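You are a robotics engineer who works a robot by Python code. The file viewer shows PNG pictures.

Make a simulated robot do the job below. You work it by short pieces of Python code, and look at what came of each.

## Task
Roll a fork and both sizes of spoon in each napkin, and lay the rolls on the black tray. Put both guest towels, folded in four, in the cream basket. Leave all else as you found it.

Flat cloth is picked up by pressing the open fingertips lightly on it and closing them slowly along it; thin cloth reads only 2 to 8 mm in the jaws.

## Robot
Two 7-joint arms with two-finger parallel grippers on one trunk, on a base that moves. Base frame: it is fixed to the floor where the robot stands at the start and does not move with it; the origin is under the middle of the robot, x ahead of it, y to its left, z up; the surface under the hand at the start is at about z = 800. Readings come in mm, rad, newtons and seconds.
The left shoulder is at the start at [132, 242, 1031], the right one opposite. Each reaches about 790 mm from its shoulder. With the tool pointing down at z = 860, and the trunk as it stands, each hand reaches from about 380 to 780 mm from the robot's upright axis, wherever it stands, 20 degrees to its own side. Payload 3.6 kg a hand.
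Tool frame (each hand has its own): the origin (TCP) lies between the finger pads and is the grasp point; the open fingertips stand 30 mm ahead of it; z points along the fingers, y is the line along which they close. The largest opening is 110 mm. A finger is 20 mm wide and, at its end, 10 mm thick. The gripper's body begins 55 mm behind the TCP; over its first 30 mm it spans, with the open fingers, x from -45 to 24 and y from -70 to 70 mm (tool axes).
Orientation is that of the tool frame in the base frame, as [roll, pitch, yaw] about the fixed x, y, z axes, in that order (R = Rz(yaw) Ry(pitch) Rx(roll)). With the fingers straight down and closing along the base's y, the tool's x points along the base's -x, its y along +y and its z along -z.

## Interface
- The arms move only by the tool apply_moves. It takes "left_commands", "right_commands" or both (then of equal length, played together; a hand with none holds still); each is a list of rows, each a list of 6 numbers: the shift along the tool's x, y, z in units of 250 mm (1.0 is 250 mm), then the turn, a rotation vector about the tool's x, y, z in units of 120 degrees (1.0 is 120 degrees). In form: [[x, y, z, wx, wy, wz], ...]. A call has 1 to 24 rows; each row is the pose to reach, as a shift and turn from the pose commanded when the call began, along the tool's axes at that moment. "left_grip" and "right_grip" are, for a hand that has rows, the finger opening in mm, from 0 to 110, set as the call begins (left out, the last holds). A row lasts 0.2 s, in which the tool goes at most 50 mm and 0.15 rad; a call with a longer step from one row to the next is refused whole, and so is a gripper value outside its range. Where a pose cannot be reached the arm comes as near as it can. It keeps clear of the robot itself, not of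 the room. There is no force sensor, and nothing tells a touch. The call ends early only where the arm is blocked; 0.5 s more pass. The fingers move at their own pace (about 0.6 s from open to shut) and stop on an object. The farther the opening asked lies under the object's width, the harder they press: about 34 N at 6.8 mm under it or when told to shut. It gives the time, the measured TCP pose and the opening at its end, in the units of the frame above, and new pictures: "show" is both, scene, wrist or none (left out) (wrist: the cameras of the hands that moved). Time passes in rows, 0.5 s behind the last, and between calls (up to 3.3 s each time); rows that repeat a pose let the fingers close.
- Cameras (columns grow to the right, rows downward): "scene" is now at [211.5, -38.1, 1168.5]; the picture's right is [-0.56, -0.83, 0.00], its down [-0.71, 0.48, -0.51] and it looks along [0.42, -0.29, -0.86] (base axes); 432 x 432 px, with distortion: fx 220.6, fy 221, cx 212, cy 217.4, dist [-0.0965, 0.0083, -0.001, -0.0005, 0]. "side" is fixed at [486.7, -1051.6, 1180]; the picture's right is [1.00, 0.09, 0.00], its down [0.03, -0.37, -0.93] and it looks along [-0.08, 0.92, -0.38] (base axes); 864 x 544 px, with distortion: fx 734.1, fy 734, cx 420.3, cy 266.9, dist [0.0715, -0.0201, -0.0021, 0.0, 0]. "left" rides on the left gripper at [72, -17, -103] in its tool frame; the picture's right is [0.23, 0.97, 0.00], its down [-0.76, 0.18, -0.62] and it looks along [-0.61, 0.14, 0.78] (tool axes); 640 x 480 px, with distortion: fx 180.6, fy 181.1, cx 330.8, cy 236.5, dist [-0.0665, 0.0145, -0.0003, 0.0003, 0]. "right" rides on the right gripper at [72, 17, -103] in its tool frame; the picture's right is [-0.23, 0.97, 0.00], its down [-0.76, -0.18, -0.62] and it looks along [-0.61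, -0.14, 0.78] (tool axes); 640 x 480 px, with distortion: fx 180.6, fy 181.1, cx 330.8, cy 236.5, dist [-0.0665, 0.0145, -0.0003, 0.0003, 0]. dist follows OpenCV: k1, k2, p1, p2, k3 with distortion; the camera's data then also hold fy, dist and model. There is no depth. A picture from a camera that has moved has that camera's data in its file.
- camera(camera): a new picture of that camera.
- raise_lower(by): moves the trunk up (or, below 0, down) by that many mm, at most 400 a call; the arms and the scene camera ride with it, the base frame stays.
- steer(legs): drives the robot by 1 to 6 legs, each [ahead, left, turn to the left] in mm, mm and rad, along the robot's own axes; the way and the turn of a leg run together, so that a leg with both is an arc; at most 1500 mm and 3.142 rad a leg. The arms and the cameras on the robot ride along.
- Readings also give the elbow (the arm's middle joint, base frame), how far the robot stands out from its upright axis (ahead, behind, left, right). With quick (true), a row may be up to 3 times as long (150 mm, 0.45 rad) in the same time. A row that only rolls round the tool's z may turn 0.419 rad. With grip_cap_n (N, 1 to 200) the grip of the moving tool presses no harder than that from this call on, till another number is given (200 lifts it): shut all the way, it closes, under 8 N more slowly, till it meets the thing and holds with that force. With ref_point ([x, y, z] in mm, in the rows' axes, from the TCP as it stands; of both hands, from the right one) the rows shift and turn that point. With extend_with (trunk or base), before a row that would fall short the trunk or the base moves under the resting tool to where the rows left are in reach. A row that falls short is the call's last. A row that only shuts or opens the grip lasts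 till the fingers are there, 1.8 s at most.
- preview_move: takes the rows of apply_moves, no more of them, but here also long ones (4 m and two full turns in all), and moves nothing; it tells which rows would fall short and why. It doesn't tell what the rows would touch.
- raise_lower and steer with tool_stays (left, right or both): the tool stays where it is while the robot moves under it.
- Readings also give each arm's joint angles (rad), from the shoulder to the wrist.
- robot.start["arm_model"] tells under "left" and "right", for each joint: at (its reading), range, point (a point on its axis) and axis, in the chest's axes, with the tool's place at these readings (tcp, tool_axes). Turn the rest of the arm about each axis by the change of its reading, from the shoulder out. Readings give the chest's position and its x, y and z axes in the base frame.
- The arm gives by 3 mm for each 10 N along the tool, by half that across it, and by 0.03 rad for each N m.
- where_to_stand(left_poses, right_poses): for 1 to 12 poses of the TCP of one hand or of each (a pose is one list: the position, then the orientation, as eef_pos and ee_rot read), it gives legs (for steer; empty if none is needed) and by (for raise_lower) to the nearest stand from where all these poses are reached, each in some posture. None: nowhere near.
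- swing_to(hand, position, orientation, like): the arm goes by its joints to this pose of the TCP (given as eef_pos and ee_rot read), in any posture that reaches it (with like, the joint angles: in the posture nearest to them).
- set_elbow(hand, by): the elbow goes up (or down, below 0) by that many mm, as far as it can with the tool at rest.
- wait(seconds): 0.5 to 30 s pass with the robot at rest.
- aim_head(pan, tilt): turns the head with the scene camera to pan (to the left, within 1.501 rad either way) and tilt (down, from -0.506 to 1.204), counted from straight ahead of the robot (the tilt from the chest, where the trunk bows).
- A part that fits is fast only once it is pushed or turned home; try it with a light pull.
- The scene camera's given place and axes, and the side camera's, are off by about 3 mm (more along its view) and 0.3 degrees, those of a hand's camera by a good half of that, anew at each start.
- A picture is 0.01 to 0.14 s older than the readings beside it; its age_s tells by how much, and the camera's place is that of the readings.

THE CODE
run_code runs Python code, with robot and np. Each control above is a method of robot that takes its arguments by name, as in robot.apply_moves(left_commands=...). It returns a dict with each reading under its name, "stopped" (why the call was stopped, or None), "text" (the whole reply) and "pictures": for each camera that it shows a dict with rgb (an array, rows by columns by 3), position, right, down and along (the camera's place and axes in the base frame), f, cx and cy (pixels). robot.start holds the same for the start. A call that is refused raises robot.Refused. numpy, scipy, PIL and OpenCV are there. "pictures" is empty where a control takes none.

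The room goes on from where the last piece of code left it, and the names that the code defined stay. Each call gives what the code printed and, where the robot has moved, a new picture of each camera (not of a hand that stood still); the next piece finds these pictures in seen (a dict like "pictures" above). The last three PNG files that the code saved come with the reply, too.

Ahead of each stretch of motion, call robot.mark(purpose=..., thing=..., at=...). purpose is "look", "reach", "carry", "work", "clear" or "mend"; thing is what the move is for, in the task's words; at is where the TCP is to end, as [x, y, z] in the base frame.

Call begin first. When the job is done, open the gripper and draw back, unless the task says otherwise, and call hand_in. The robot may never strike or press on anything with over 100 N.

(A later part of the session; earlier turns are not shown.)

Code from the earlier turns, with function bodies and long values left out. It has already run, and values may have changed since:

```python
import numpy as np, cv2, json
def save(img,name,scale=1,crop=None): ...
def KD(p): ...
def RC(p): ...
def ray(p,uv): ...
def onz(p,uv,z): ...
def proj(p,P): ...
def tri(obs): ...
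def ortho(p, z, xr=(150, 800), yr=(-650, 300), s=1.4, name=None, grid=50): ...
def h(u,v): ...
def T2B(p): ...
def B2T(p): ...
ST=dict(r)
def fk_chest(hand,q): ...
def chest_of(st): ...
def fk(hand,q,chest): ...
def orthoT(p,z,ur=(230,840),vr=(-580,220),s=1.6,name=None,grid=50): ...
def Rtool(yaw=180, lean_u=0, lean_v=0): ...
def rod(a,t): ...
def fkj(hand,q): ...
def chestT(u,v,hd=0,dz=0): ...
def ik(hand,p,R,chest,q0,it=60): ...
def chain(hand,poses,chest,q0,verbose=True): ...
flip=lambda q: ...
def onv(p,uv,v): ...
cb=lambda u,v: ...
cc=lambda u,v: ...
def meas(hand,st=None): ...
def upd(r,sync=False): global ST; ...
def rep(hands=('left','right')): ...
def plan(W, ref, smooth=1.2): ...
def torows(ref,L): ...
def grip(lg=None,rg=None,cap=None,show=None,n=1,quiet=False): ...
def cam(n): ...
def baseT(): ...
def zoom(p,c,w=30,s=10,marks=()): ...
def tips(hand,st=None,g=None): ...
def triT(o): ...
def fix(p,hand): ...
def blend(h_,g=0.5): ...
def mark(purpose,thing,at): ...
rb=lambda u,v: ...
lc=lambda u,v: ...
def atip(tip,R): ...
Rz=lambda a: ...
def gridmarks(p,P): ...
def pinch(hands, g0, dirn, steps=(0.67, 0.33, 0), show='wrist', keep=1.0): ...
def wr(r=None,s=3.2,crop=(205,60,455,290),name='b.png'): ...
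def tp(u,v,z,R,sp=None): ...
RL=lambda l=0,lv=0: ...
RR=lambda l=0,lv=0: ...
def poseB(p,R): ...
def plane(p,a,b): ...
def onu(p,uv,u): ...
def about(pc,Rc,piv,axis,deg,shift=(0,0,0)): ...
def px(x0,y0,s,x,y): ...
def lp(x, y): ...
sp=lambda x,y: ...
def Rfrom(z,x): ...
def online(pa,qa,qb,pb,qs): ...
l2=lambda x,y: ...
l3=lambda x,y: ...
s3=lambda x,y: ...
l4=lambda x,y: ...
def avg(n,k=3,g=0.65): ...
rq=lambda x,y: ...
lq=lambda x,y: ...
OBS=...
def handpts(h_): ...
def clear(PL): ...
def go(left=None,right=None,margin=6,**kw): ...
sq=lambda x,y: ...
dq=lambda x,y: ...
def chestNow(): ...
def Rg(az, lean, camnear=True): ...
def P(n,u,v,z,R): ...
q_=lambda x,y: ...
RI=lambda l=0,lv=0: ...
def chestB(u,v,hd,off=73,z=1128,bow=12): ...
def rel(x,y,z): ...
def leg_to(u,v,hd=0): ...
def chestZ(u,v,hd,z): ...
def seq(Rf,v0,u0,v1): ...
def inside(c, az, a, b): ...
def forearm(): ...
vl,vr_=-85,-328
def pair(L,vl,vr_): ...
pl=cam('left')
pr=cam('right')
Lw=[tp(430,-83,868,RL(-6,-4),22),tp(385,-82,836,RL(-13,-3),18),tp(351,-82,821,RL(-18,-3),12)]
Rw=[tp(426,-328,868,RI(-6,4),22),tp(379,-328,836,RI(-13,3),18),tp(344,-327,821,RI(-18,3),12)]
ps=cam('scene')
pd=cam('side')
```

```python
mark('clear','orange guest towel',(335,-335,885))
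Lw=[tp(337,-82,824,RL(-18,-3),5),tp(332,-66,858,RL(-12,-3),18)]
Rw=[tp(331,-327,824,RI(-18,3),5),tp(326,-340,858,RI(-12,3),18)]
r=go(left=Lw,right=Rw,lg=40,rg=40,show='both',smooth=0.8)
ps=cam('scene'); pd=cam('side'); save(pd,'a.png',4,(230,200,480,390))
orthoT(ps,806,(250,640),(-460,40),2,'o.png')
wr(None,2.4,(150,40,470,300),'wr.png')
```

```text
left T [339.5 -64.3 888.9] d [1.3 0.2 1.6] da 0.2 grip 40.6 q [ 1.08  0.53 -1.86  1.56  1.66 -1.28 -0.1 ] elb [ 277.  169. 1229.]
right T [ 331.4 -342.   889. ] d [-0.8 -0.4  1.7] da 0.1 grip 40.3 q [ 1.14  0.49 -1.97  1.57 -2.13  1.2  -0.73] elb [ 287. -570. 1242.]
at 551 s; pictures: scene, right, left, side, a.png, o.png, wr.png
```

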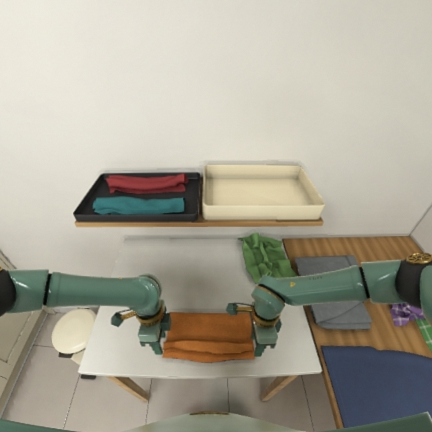

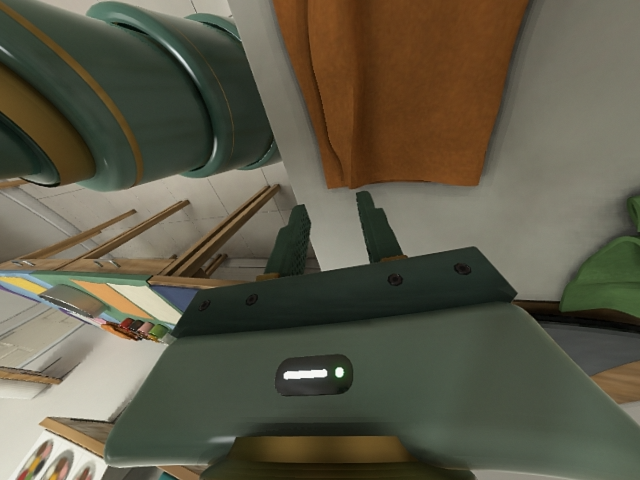

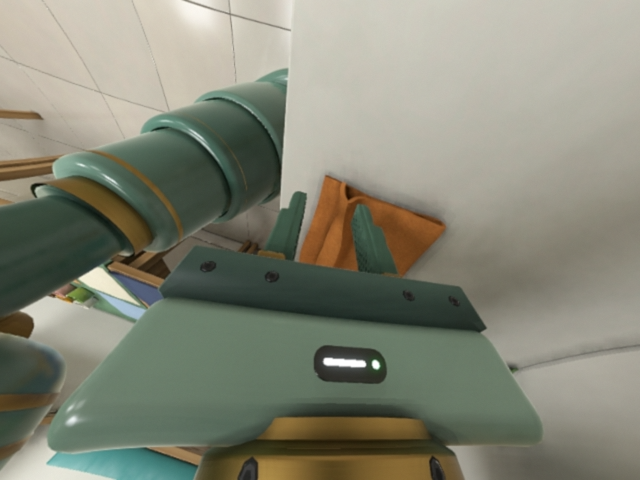

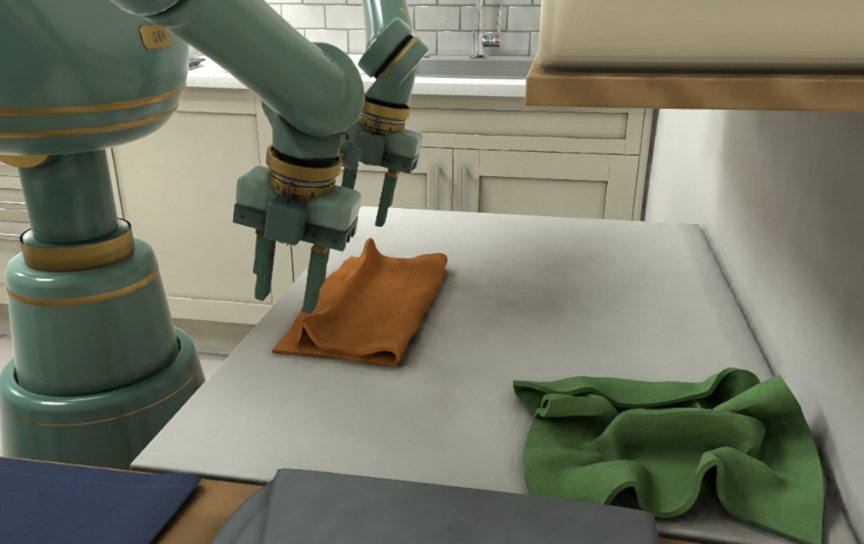

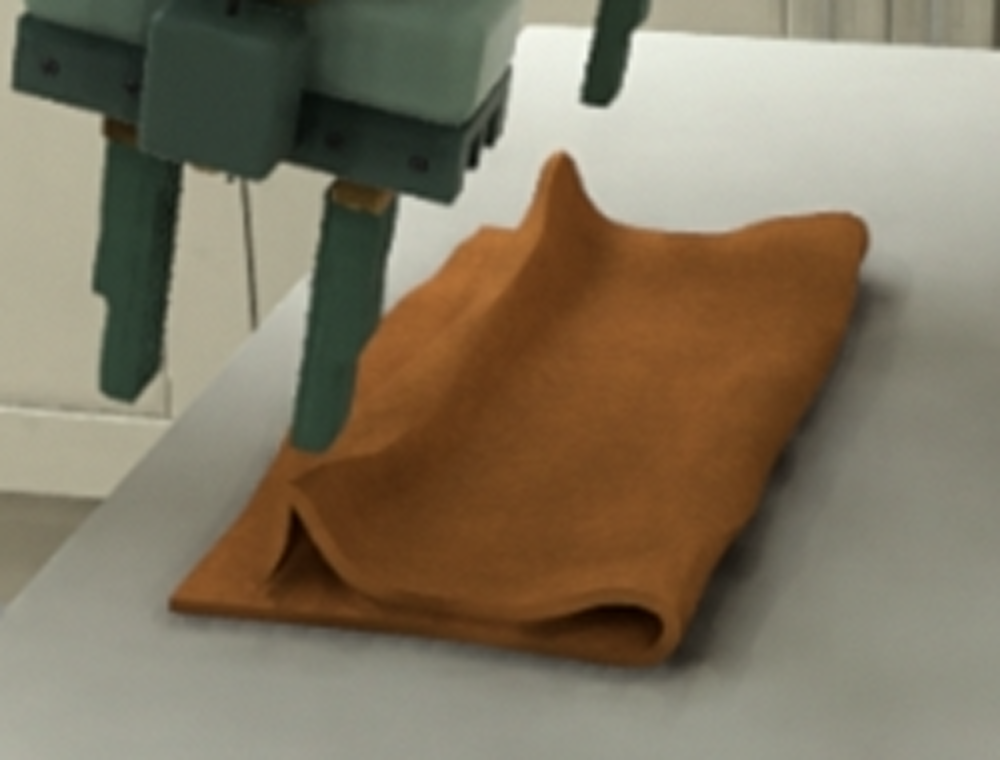

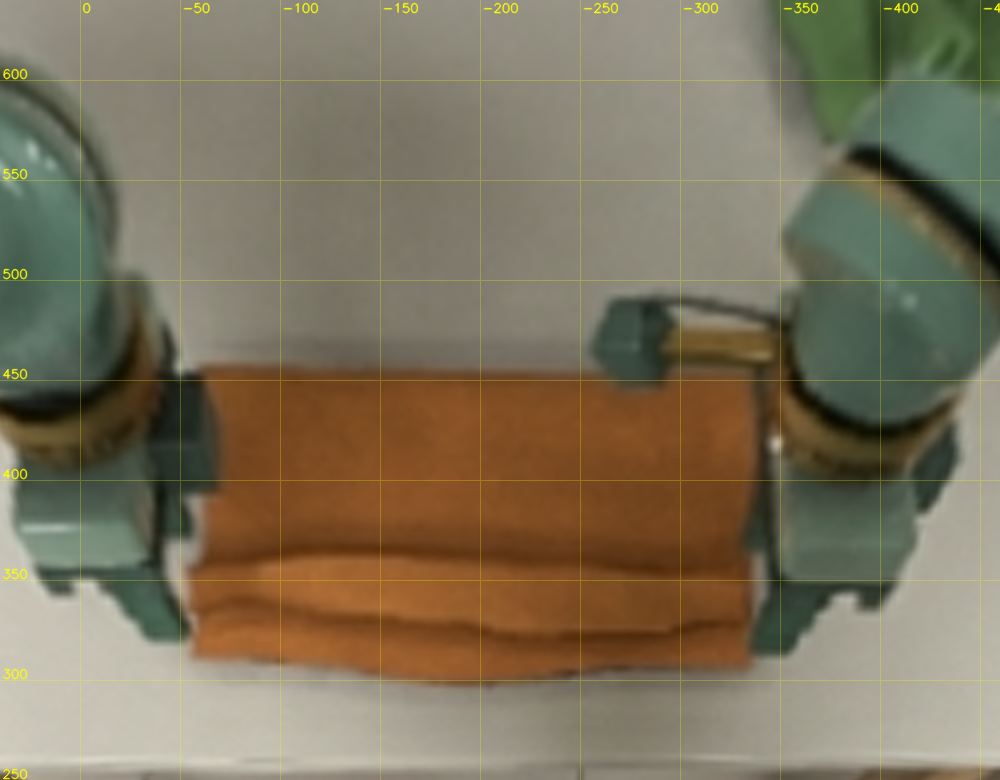

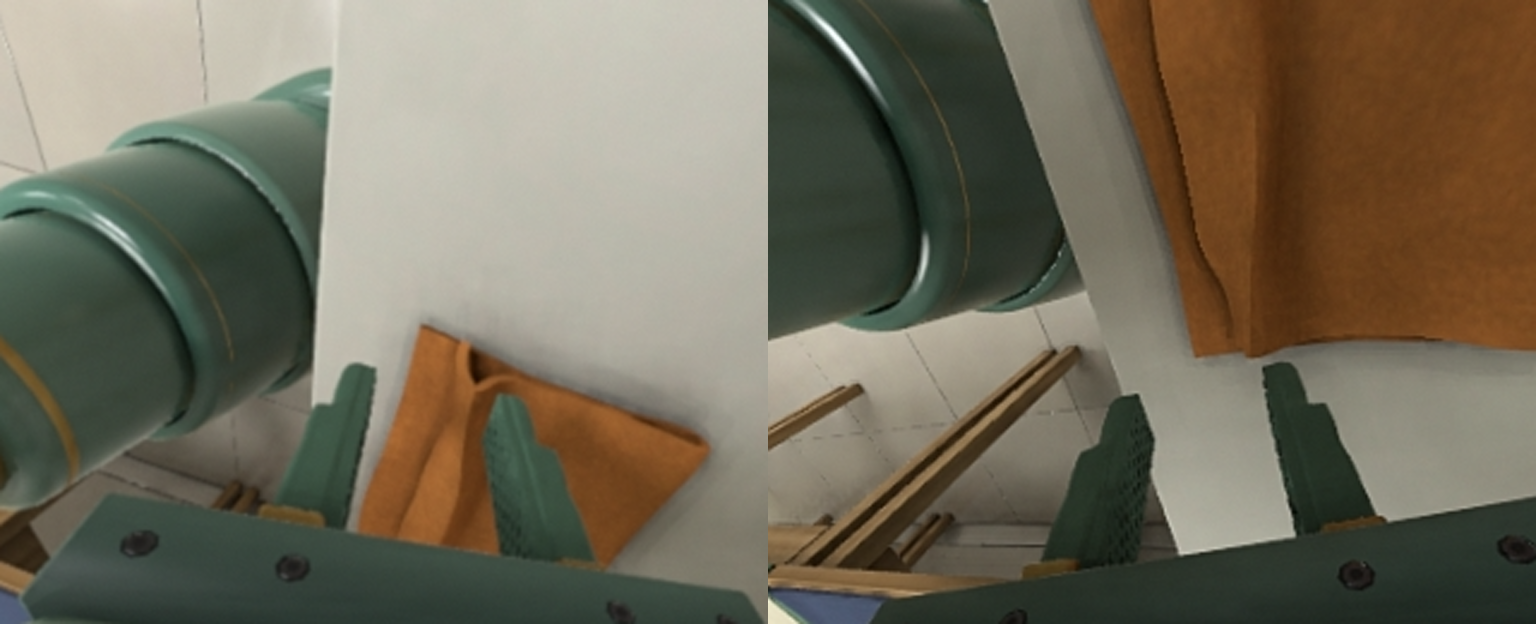

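```python
R0=Rtool(-1.5,1,0)
Lw=[tp(345,-25,880,RL(-6,0),22),tp(370,25,900,RL(0,0),22),tp(372,28,902,RL(0,0),22)]
Rw=[tp(360,-290,868,Rtool(55,-7,2),30),tp(402,-206,838,Rtool(3,0,0),30),tp(402,-205.5,816,R0,12)]
PL=go(left=Lw,right=Rw,dry=True)
q=chain('right',[('w%d'%i,w[0],w[1]) for i,w in enumerate(Rw)],chestNow(),ST['right_joint angles'])
mark('reach','orange guest towel',(402,-205,832))
r=go(left=Lw,right=Rw,rg=62,show='both')
pr=cam('right');pd=cam('side'); save(pd,'a.png',4,(230,200,480,390))
save(pr,'b.png',2.5,(100,20,560,320))
print(np.array([B2T(x) for x in tips('right')]).round(1))
```

```text
clearance {'left': (128.1, 'body', 'table', 0), 'right': (99.2, 'box', 'table', 14)}
15 rows; every row is in reach
r w0             err    0   0 q [ 1.1  0.4 -1.9  1.5 -2.3  1.3 -0.1] elb [ 293. -532. 1228.] wr [ 387. -298. 1086.]
r w1             err    0   0 q [ 1.   0.1 -1.7  1.1 -2.5  1.4  0.7] elb [ 280. -434. 1188.] wr [ 402. -206. 1058.]
r w2             err    0   0 q [ 0.9  0.  -1.7  1.  -2.5  1.3  0.8] elb [ 269. -424. 1176.] wr [ 398. -206. 1036.]
left T [371.1  27.4 930.9] d [-0.9 -0.6 -1.1] da 0.2 grip 40.6 q [ 1.16  0.81 -1.86  1.78  1.45 -1.25 -0.08] elb [ 244.  242. 1274.]
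right T [ 402.9 -206.6  846.2] d [ 1.4 -1.1  0.2] da 0.3 grip 62.7 q [ 0.91  0.01 -1.69  0.98 -2.51  1.31  0.81] elb [ 272. -427. 1178.]
[[ 394.3 -175.2  815.9]
 [ 414.3 -175.8  816.2]
 [ 394.6 -165.2  815.8]
 [ 414.6 -165.8  816.2]
 [ 392.5 -237.8  816.2]
 [ 412.5 -238.4  816.5]
 [ 392.2 -247.8  816.2]
 [ 412.2 -248.4  816.6]]
at 554 s; pictures: scene, right, left, side, a.png, b.png
```

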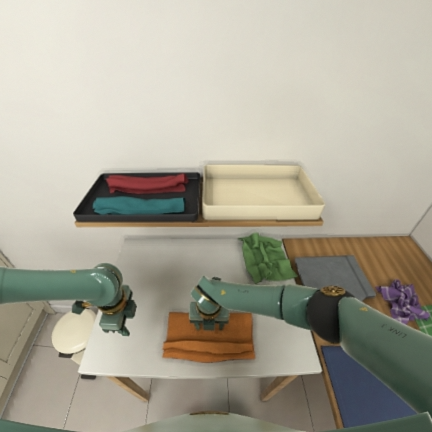

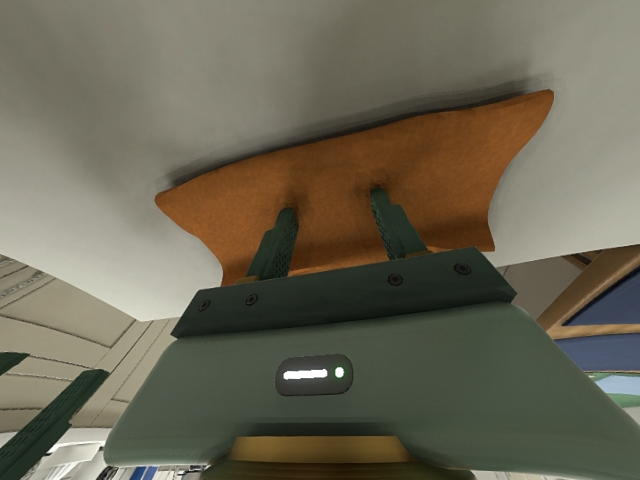

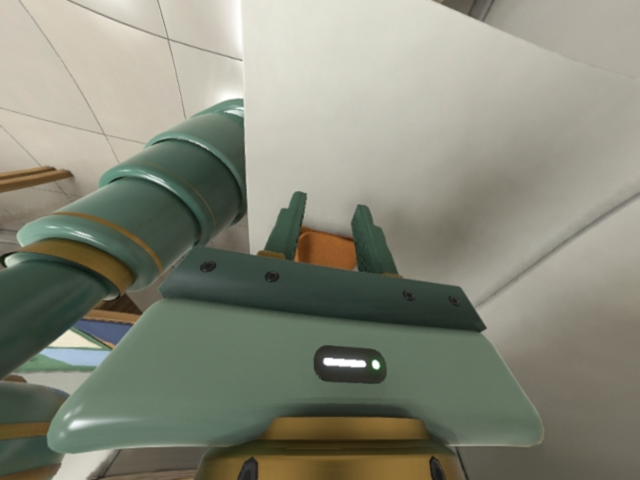

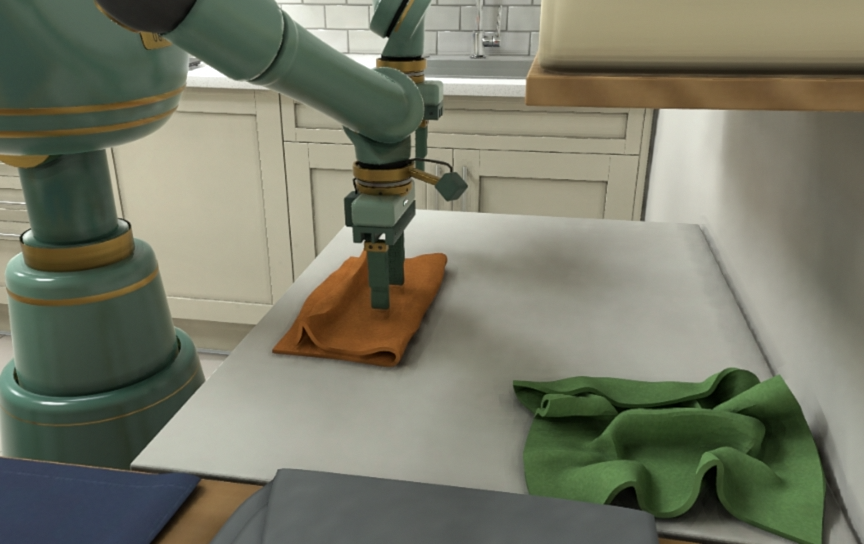

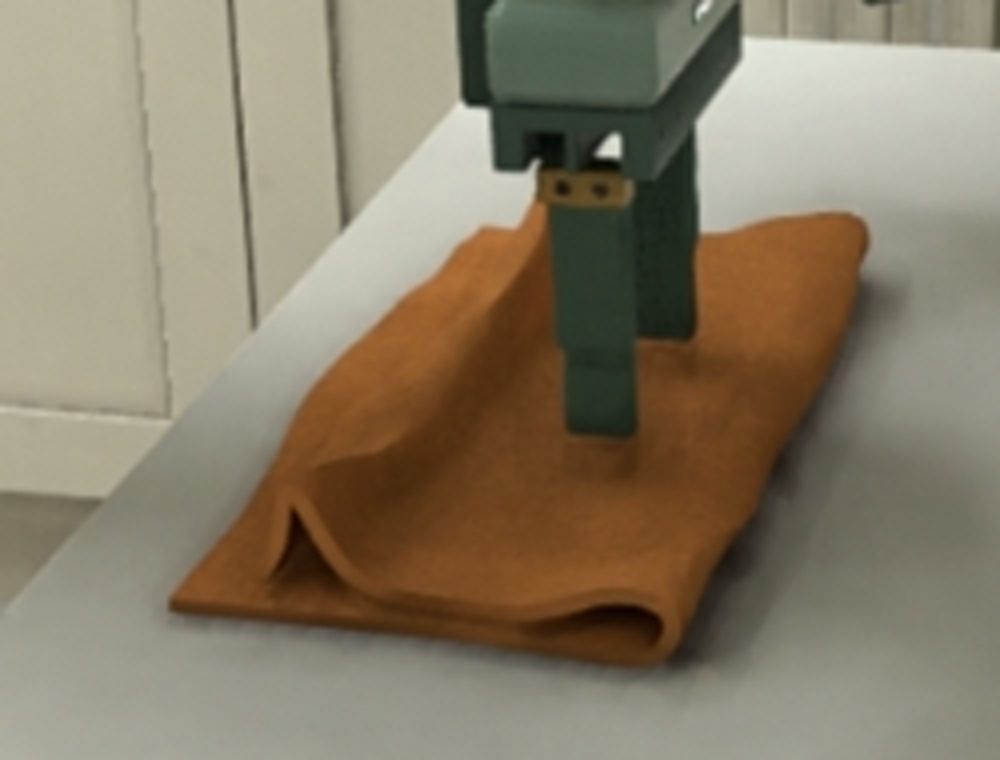

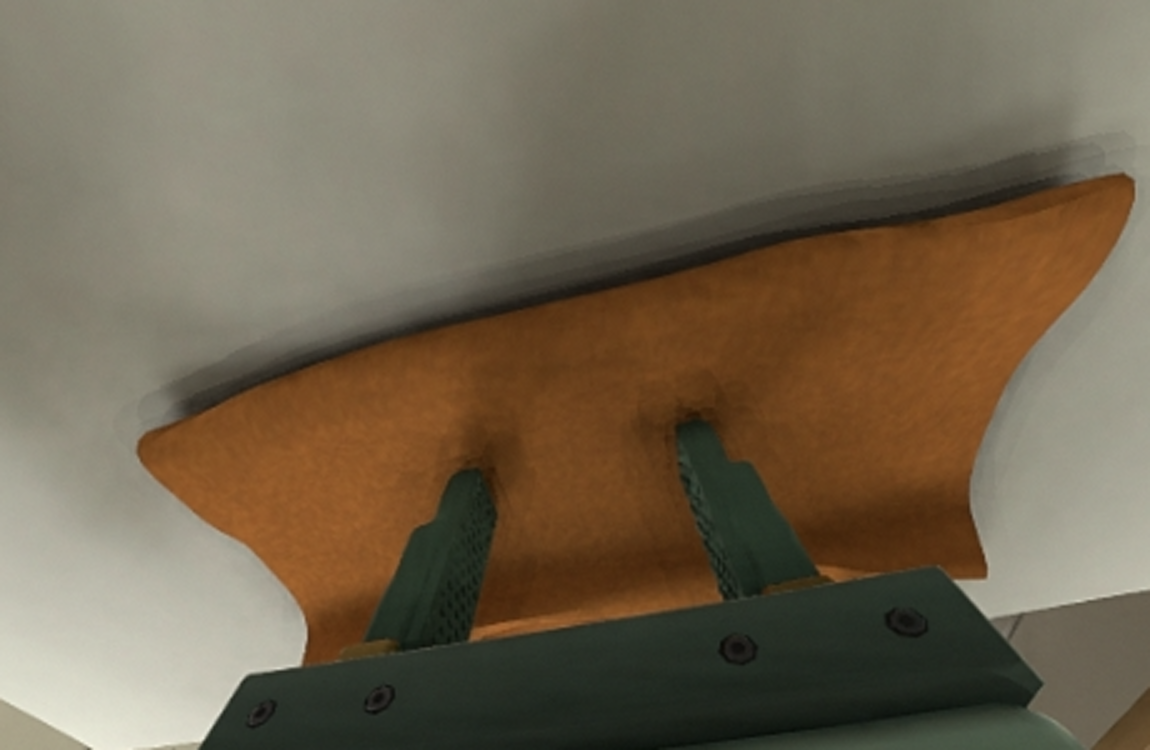

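```python
r=go(right=[tp(401,-205,802,R0,7)],contact=False,smooth=0.8)
print(np.array([B2T(x) for x in tips('right')]).mean(0).round(1))
r=pinch(['right'],62,(0,0,0),steps=(0.75,0.5,0.25,0),show='both')
pr=cam('right');pd=cam('side'); save(pd,'a.png',4,(230,200,480,390))
save(pr,'b.png',2.5,(100,20,560,320))
pl=cam('left'); save(pl,'c.png',4,(230,150,430,300))
```

```text
right T [ 400.2 -206.1  834.4] d [-0.3 -1.1  2.4] da 0.2 grip 62.0 q [ 0.89 -0.01 -1.68  0.92 -2.5   1.28  0.78] elb [ 266. -419. 1170.]
[ 400.7 -206.1  804.4]
right T [ 402.2 -202.2  834.9] d [1.8 2.8 2.9] da 0.4 grip 14.9 q [ 0.88 -0.01 -1.68  0.92 -2.51  1.27  0.79] elb [ 266. -416. 1175.]
at 559 s; pictures: scene, right, side, a.png, b.png, c.png
```

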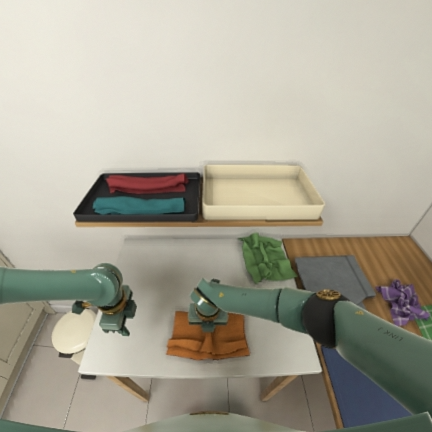

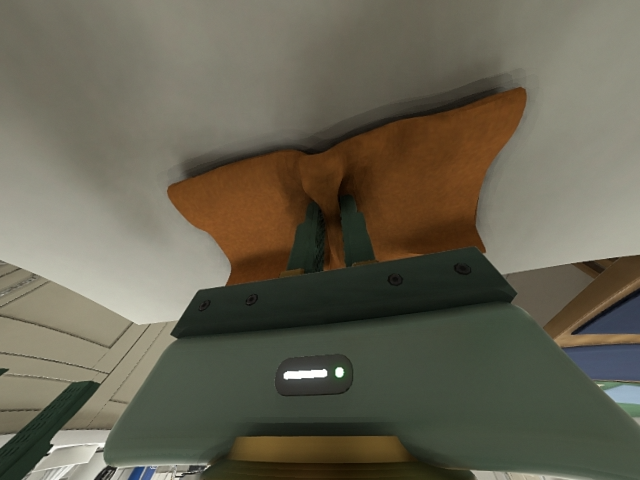

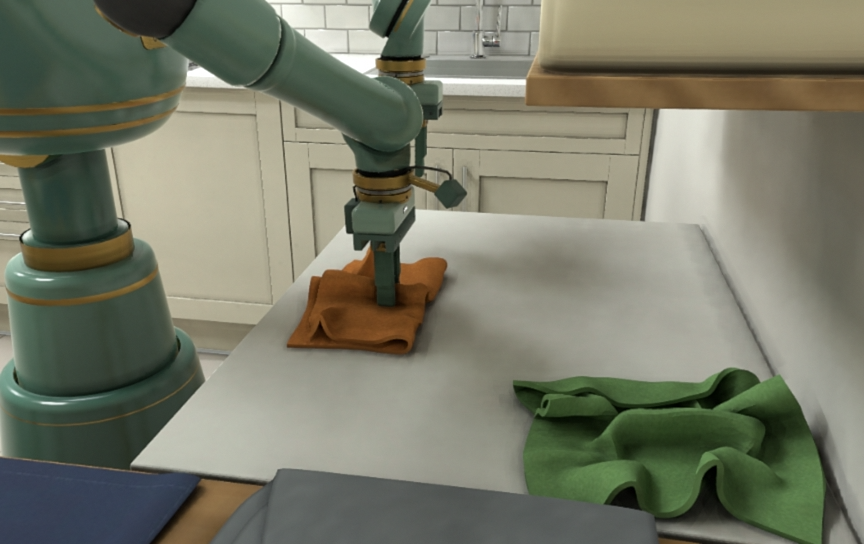

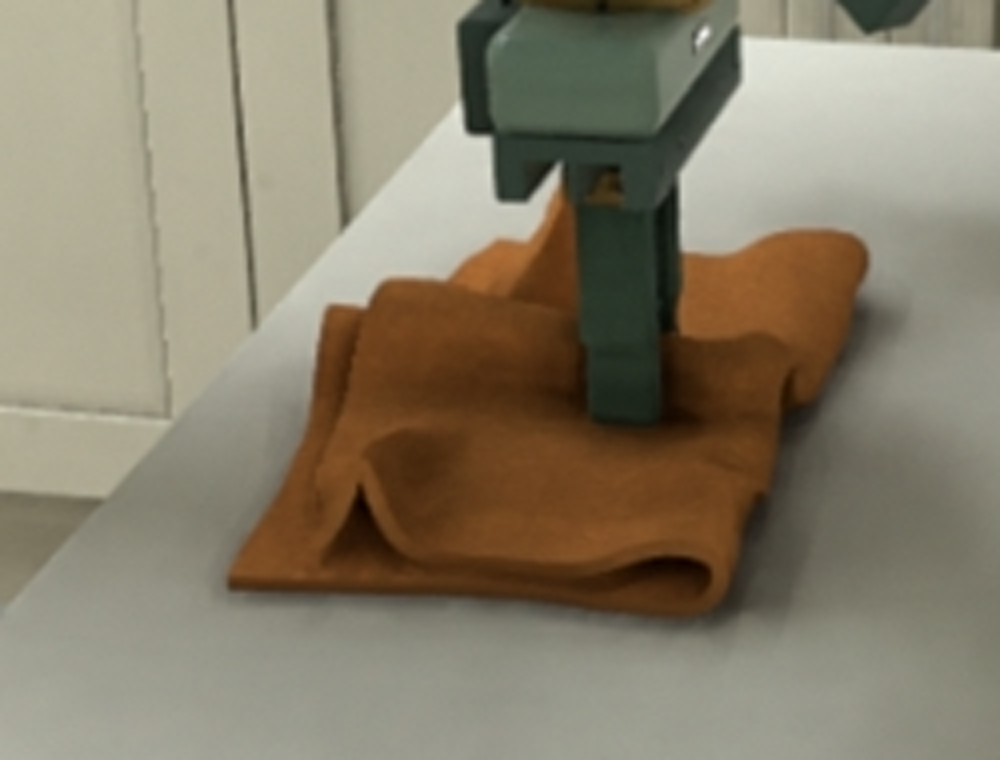

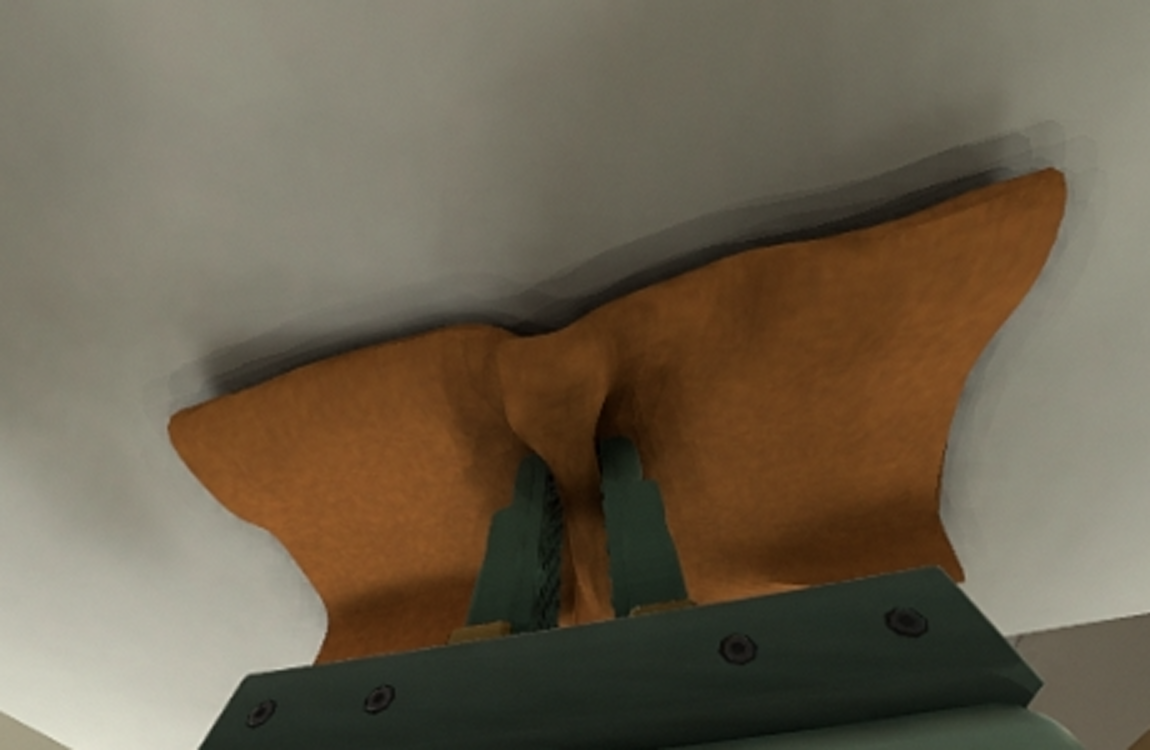

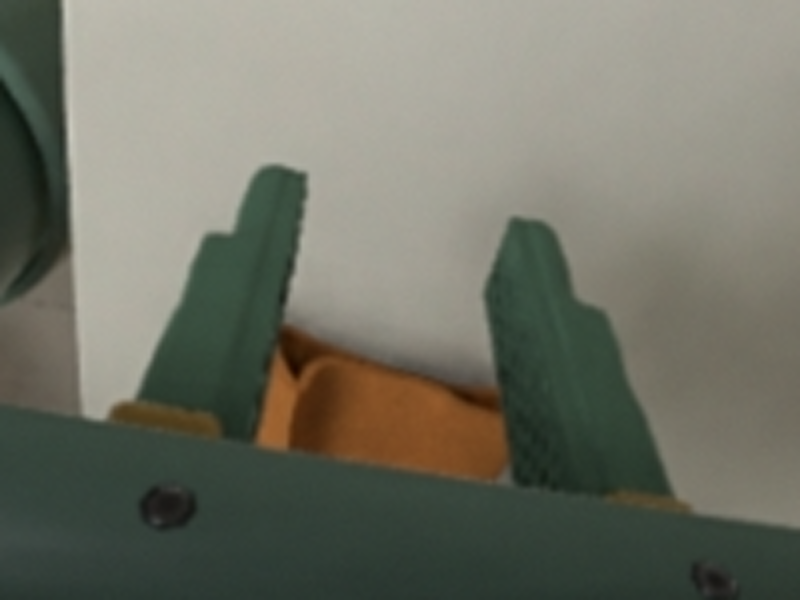

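```python
mark('work','orange guest towel',(402,-215,1010))
r=go(right=[tp(402,-204,830,R0,10),tp(402,-204,930,R0,22),tp(402,-215,980,R0,26)],show='both')
ps=cam('scene'); save(ps,'scene.png',5,(130,230,310,390))
pr=cam('right');pd=cam('side'); save(pd,'a.png',4,(250,120,500,330))
save(pr,'b.png',3,(180,60,480,300))
```

```text
right T [ 396.8 -216.6 1009.1] d [-4.7 -1.6 -0.9] da 0.2 grip 14.6 q [ 1.22  0.23 -1.68  1.58 -2.47  1.66  0.93] elb [ 318. -491. 1261.]
at 562 s; pictures: scene, right, side, scene.png, a.png, b.png
```

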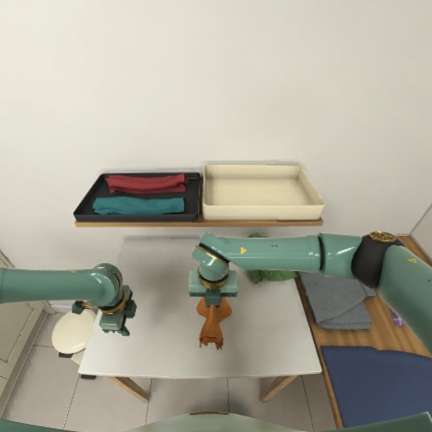

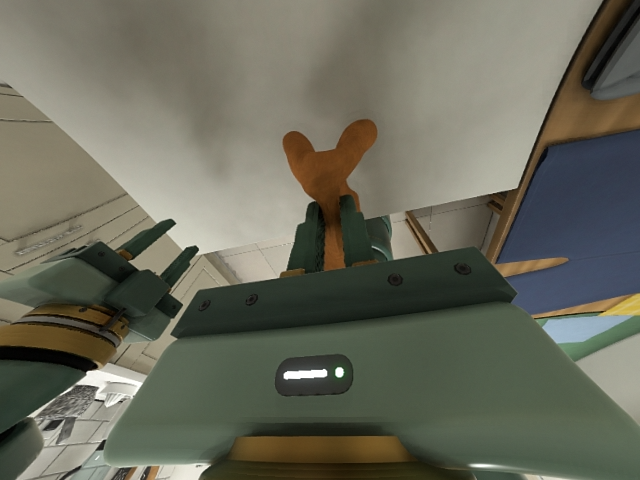

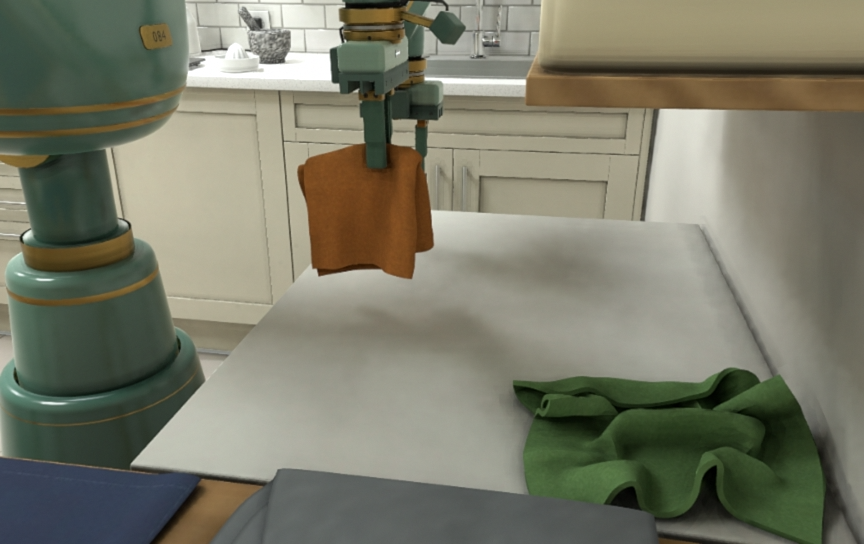

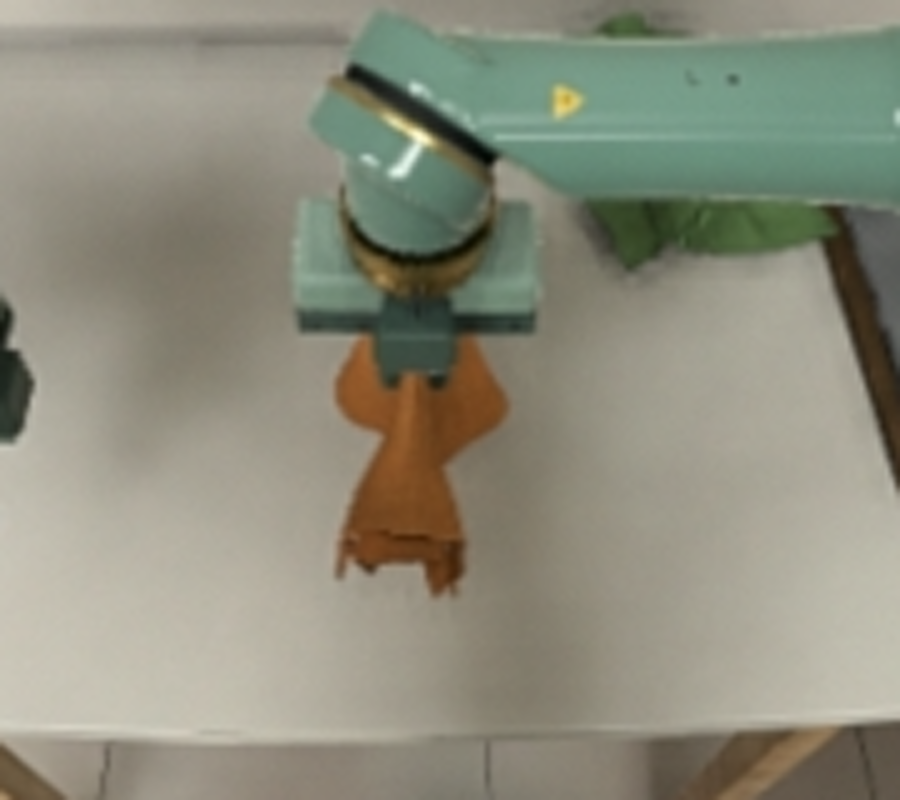

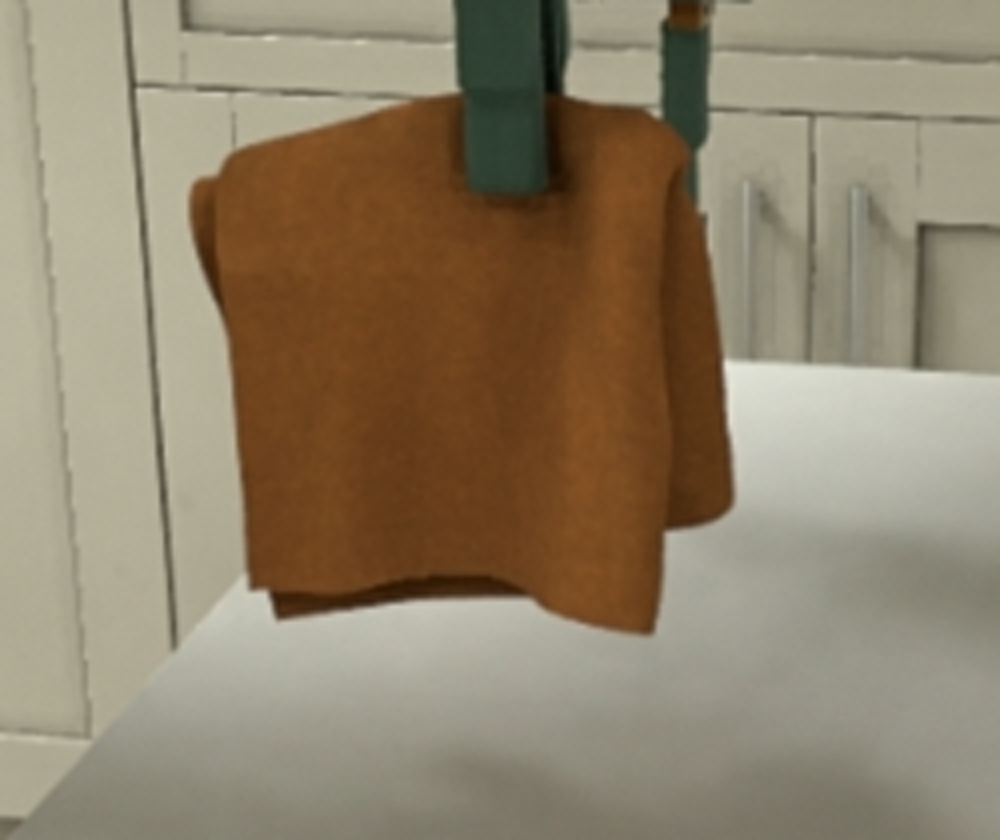

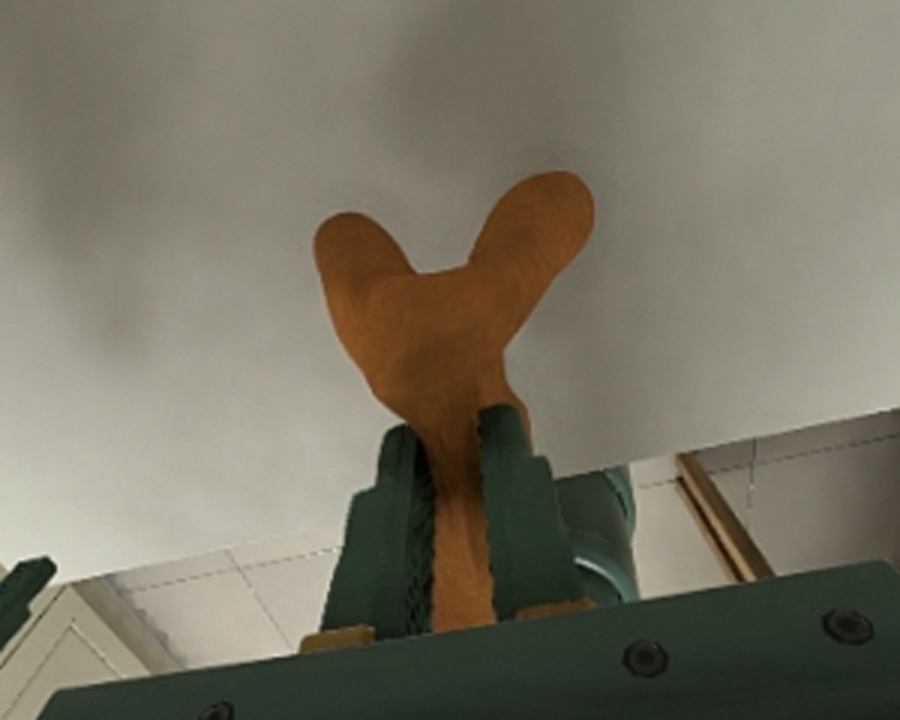

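```python
ps=avg('scene',4,1.0) if True else cam('scene')
save(ps,'a.png',7,(190,150,340,235))
a=orthoT(ps,1176,(550,840),(-540,-140),2.2,'o.png',grid=20)
b=orthoT(ps,1126,(550,840),(-540,-140),2.2,'b.png',grid=20)
```

```text
at 564 s; pictures: a.png, o.png, b.png
```

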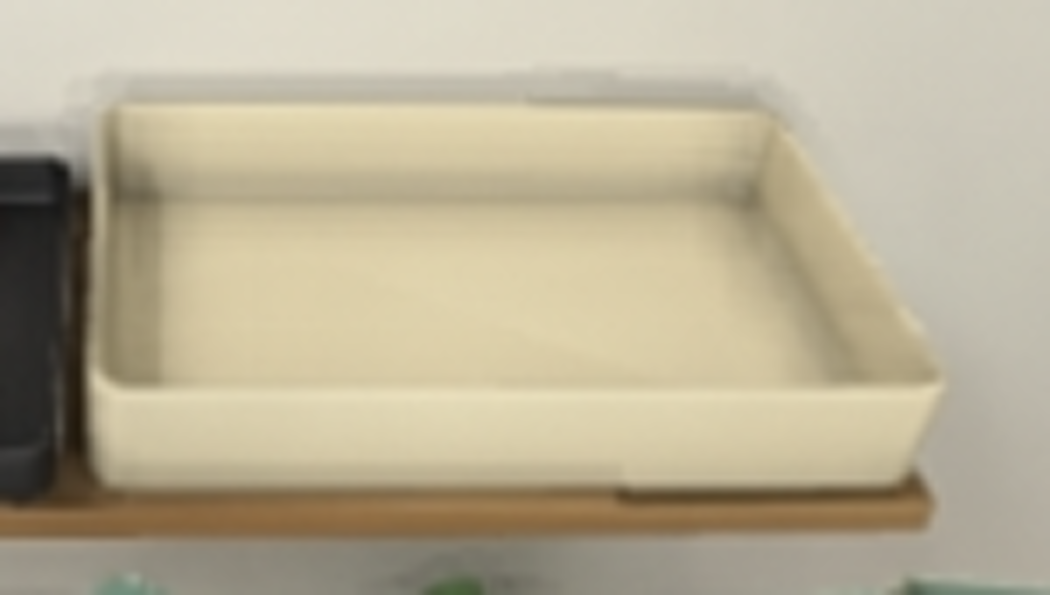

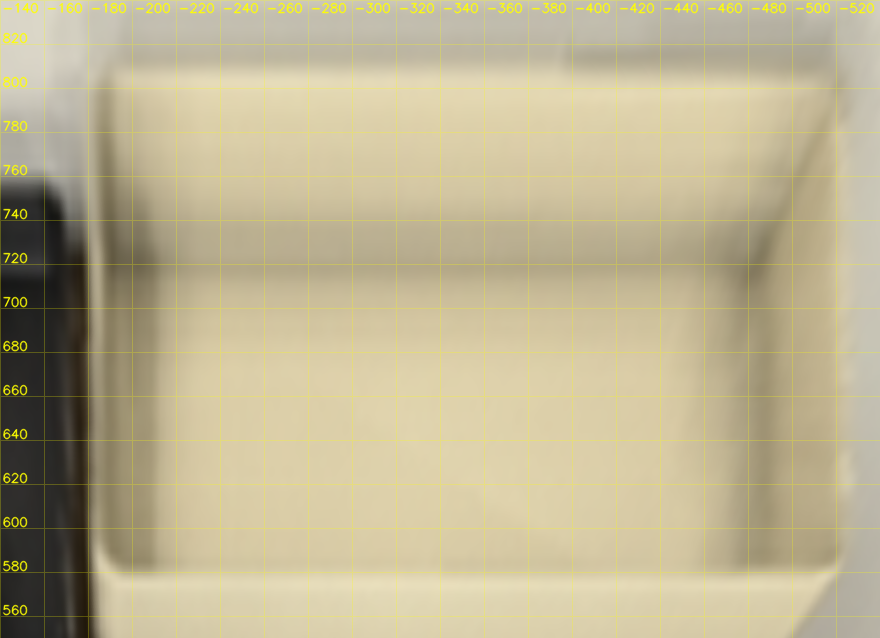

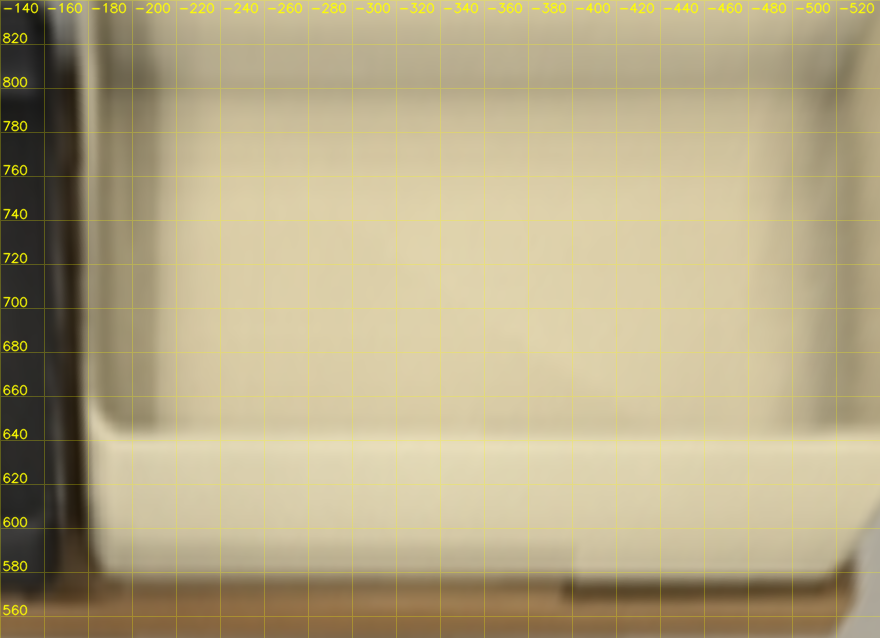

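```python
OBS['basket front']=((574,-536,1122),(583,-186,1178));OBS['basket back']=((799,-536,1122),(809,-186,1178))
OBS['basket left']=((574,-197,1122),(809,-183,1178));OBS['basket right']=((574,-537,1122),(809,-522,1178))
OBS['shelf']=((570,-540,1104),(830,195,1122))
for bu in (68,):
    ch=chestZ(bu,-205,0,1378)
    chain('right',[P('now',463,-217,980,R0),P('up',440,-260,1150,Rtool(0,8,25)),P('top',460,-290,1310,Rtool(0,10,50)),P('over',690,-285,1305,Rtool(0,10,55)),P('touch',690,-280,1225,Rtool(0,10,55)),P('lay',690,-325,1148,Rtool(0,8,45))],ch,ST['right_joint angles'])
    chain('right',[P('now',463,-217,980,R0),P('up',440,-360,1150,Rtool(0,8,-15)),P('top',460,-400,1310,Rtool(0,20,-40)),P('over',690,-440,1305,Rtool(0,15,-50)),P('touch',690,-440,1225,Rtool(0,15,-50)),P('lay',690,-400,1155,Rtool(0,12,-40))],ch,ST['right_joint angles'])
```

```text
r now            err    0   0 q [ 1.2  0.2 -1.7  1.6 -2.5  1.7  0.9] elb [ 388. -491. 1261.] wr [ 459. -217. 1200.]
r up             err    0   0 q [ 1.3  0.7 -1.3  2.2 -2.3  1.5  1. ] elb [ 343. -630. 1302.] wr [ 409. -352. 1347.]
r top            err    0   0 q [ 1.2  0.9 -0.9  2.2 -1.8  1.4  0.9] elb [ 297. -684. 1322.] wr [ 422. -456. 1449.]
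r over           err    0   0 q [ 1.5  0.4 -1.   1.  -1.7  1.5  0.1] elb [ 391. -559. 1348.] wr [ 652. -462. 1429.]
r touch          err    0   0 q [ 1.3  0.4 -1.   1.  -1.7  1.4  0.1] elb [ 384. -558. 1305.] wr [ 652. -457. 1349.]
r lay            err    0   0 q [ 1.3  0.5 -1.1  0.9 -1.7  1.4 -0.1] elb [ 381. -560. 1297.] wr [ 659. -479. 1302.]
r now            err    0   0 q [ 1.2  0.2 -1.7  1.6 -2.5  1.7  0.9] elb [ 388. -491. 1261.] wr [ 459. -217. 1200.]
r up             err    0   0 q [ 1.7  0.6 -1.7  2.1 -2.4  2.1  0.8] elb [ 379. -588. 1402.] wr [ 409. -304. 1360.]
r top            err    0   0 q [ 2.3  0.4 -1.9  2.1 -2.4  2.4  0.5] elb [ 341. -540. 1554.] wr [ 385. -267. 1468.]
r over           err    0   0 q [ 2.   0.  -2.2  0.9 -2.4  2.1 -0.1] elb [ 395. -437. 1482.] wr [ 633. -277. 1442.]
r touch          err    0   0 q [ 1.9  0.1 -2.2  1.  -2.5  2.   0. ] elb [ 407. -441. 1439.] wr [ 633. -277. 1362.]
r lay            err    0   0 q [ 1.7 -0.  -2.1  0.8 -2.4  1.9  0.1] elb [ 412. -419. 1391.] wr [ 644. -262. 1320.]
at 564 s; pictures: none, as the robot has not moved
```

```python
mark('carry','orange guest towel',(690,-345,1170))
r=upd(robot.steer(legs=[leg_to(68,-205,0)]),sync=True);rep();print(baseT())
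Rw=[tp(440,-255,1140,Rtool(0,8,22),44),tp(455,-290,1305,Rtool(0,10,48),44),tp(540,-290,1318,Rtool(0,10,55),40),tp(688,-288,1300,Rtool(0,10,58),34)]
PL=go(right=Rw,dry=True)
```

```text
left T [436.1  31.5 931.8] d [0. 0. 0.] da 0.0 grip 40.6 q [ 1.16  0.81 -1.86  1.78  1.45 -1.25 -0.09] elb [ 307.  244. 1273.]
right T [ 463.9 -214.3 1008.5] d [0. 0. 0.] da 0.0 grip 14.6 q [ 1.22  0.22 -1.68  1.58 -2.47  1.66  0.93] elb [ 390. -488. 1261.]
(np.float64(70.85915066411056), np.float64(-205.26049490138348), np.float64(0.16312626917868545))
clearance {'right': (19.0, 'camera', 'shelf', 0)}
16 rows; every row is in reach
at 565 s; pictures: scene, right, left, side
```

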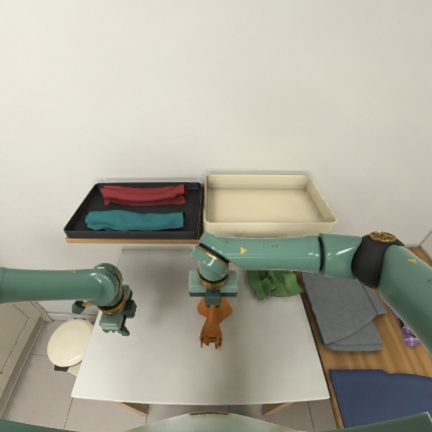

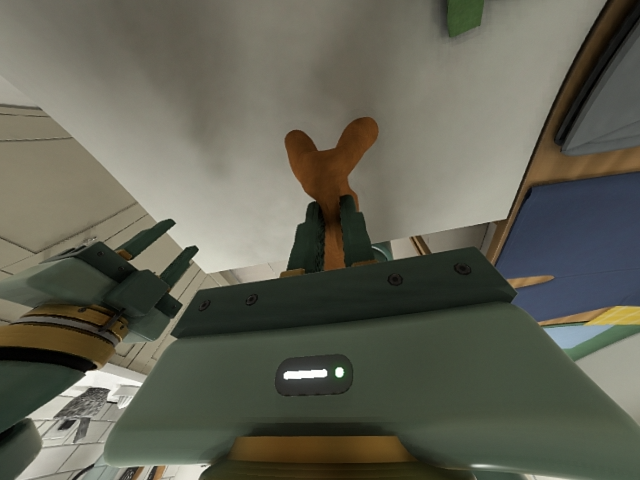

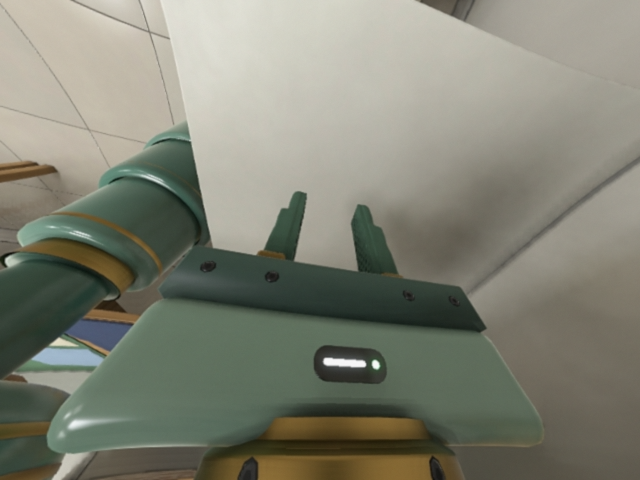

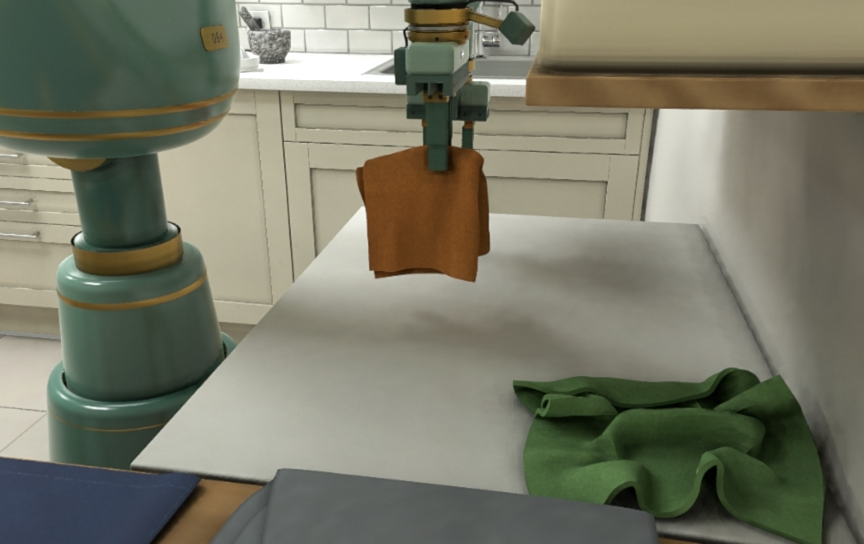

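```python
Rw=[tp(443,-226,1030,Rtool(0,4,7),40),tp(436,-255,1150,Rtool(0,8,24),44),tp(455,-290,1305,Rtool(0,10,48),44),tp(540,-290,1318,Rtool(0,10,55),40),tp(688,-288,1300,Rtool(0,10,58),34)]
r=go(right=Rw,show='both')
ps=cam('scene'); save(ps,'scene.png',6,(170,110,340,250))
pr=cam('right');save(pr,'b.png',2.5,(120,20,560,320))
```

```text
right T [ 684.9 -312.9 1316. ] d [2.1 0.2 0.3] da 0.5 grip 9.2 q [ 1.4   0.46 -0.97  1.03 -1.64  1.48  0.11] elb [ 389. -565. 1338.]
at 570 s; pictures: scene, right, side, scene.png, b.png
```

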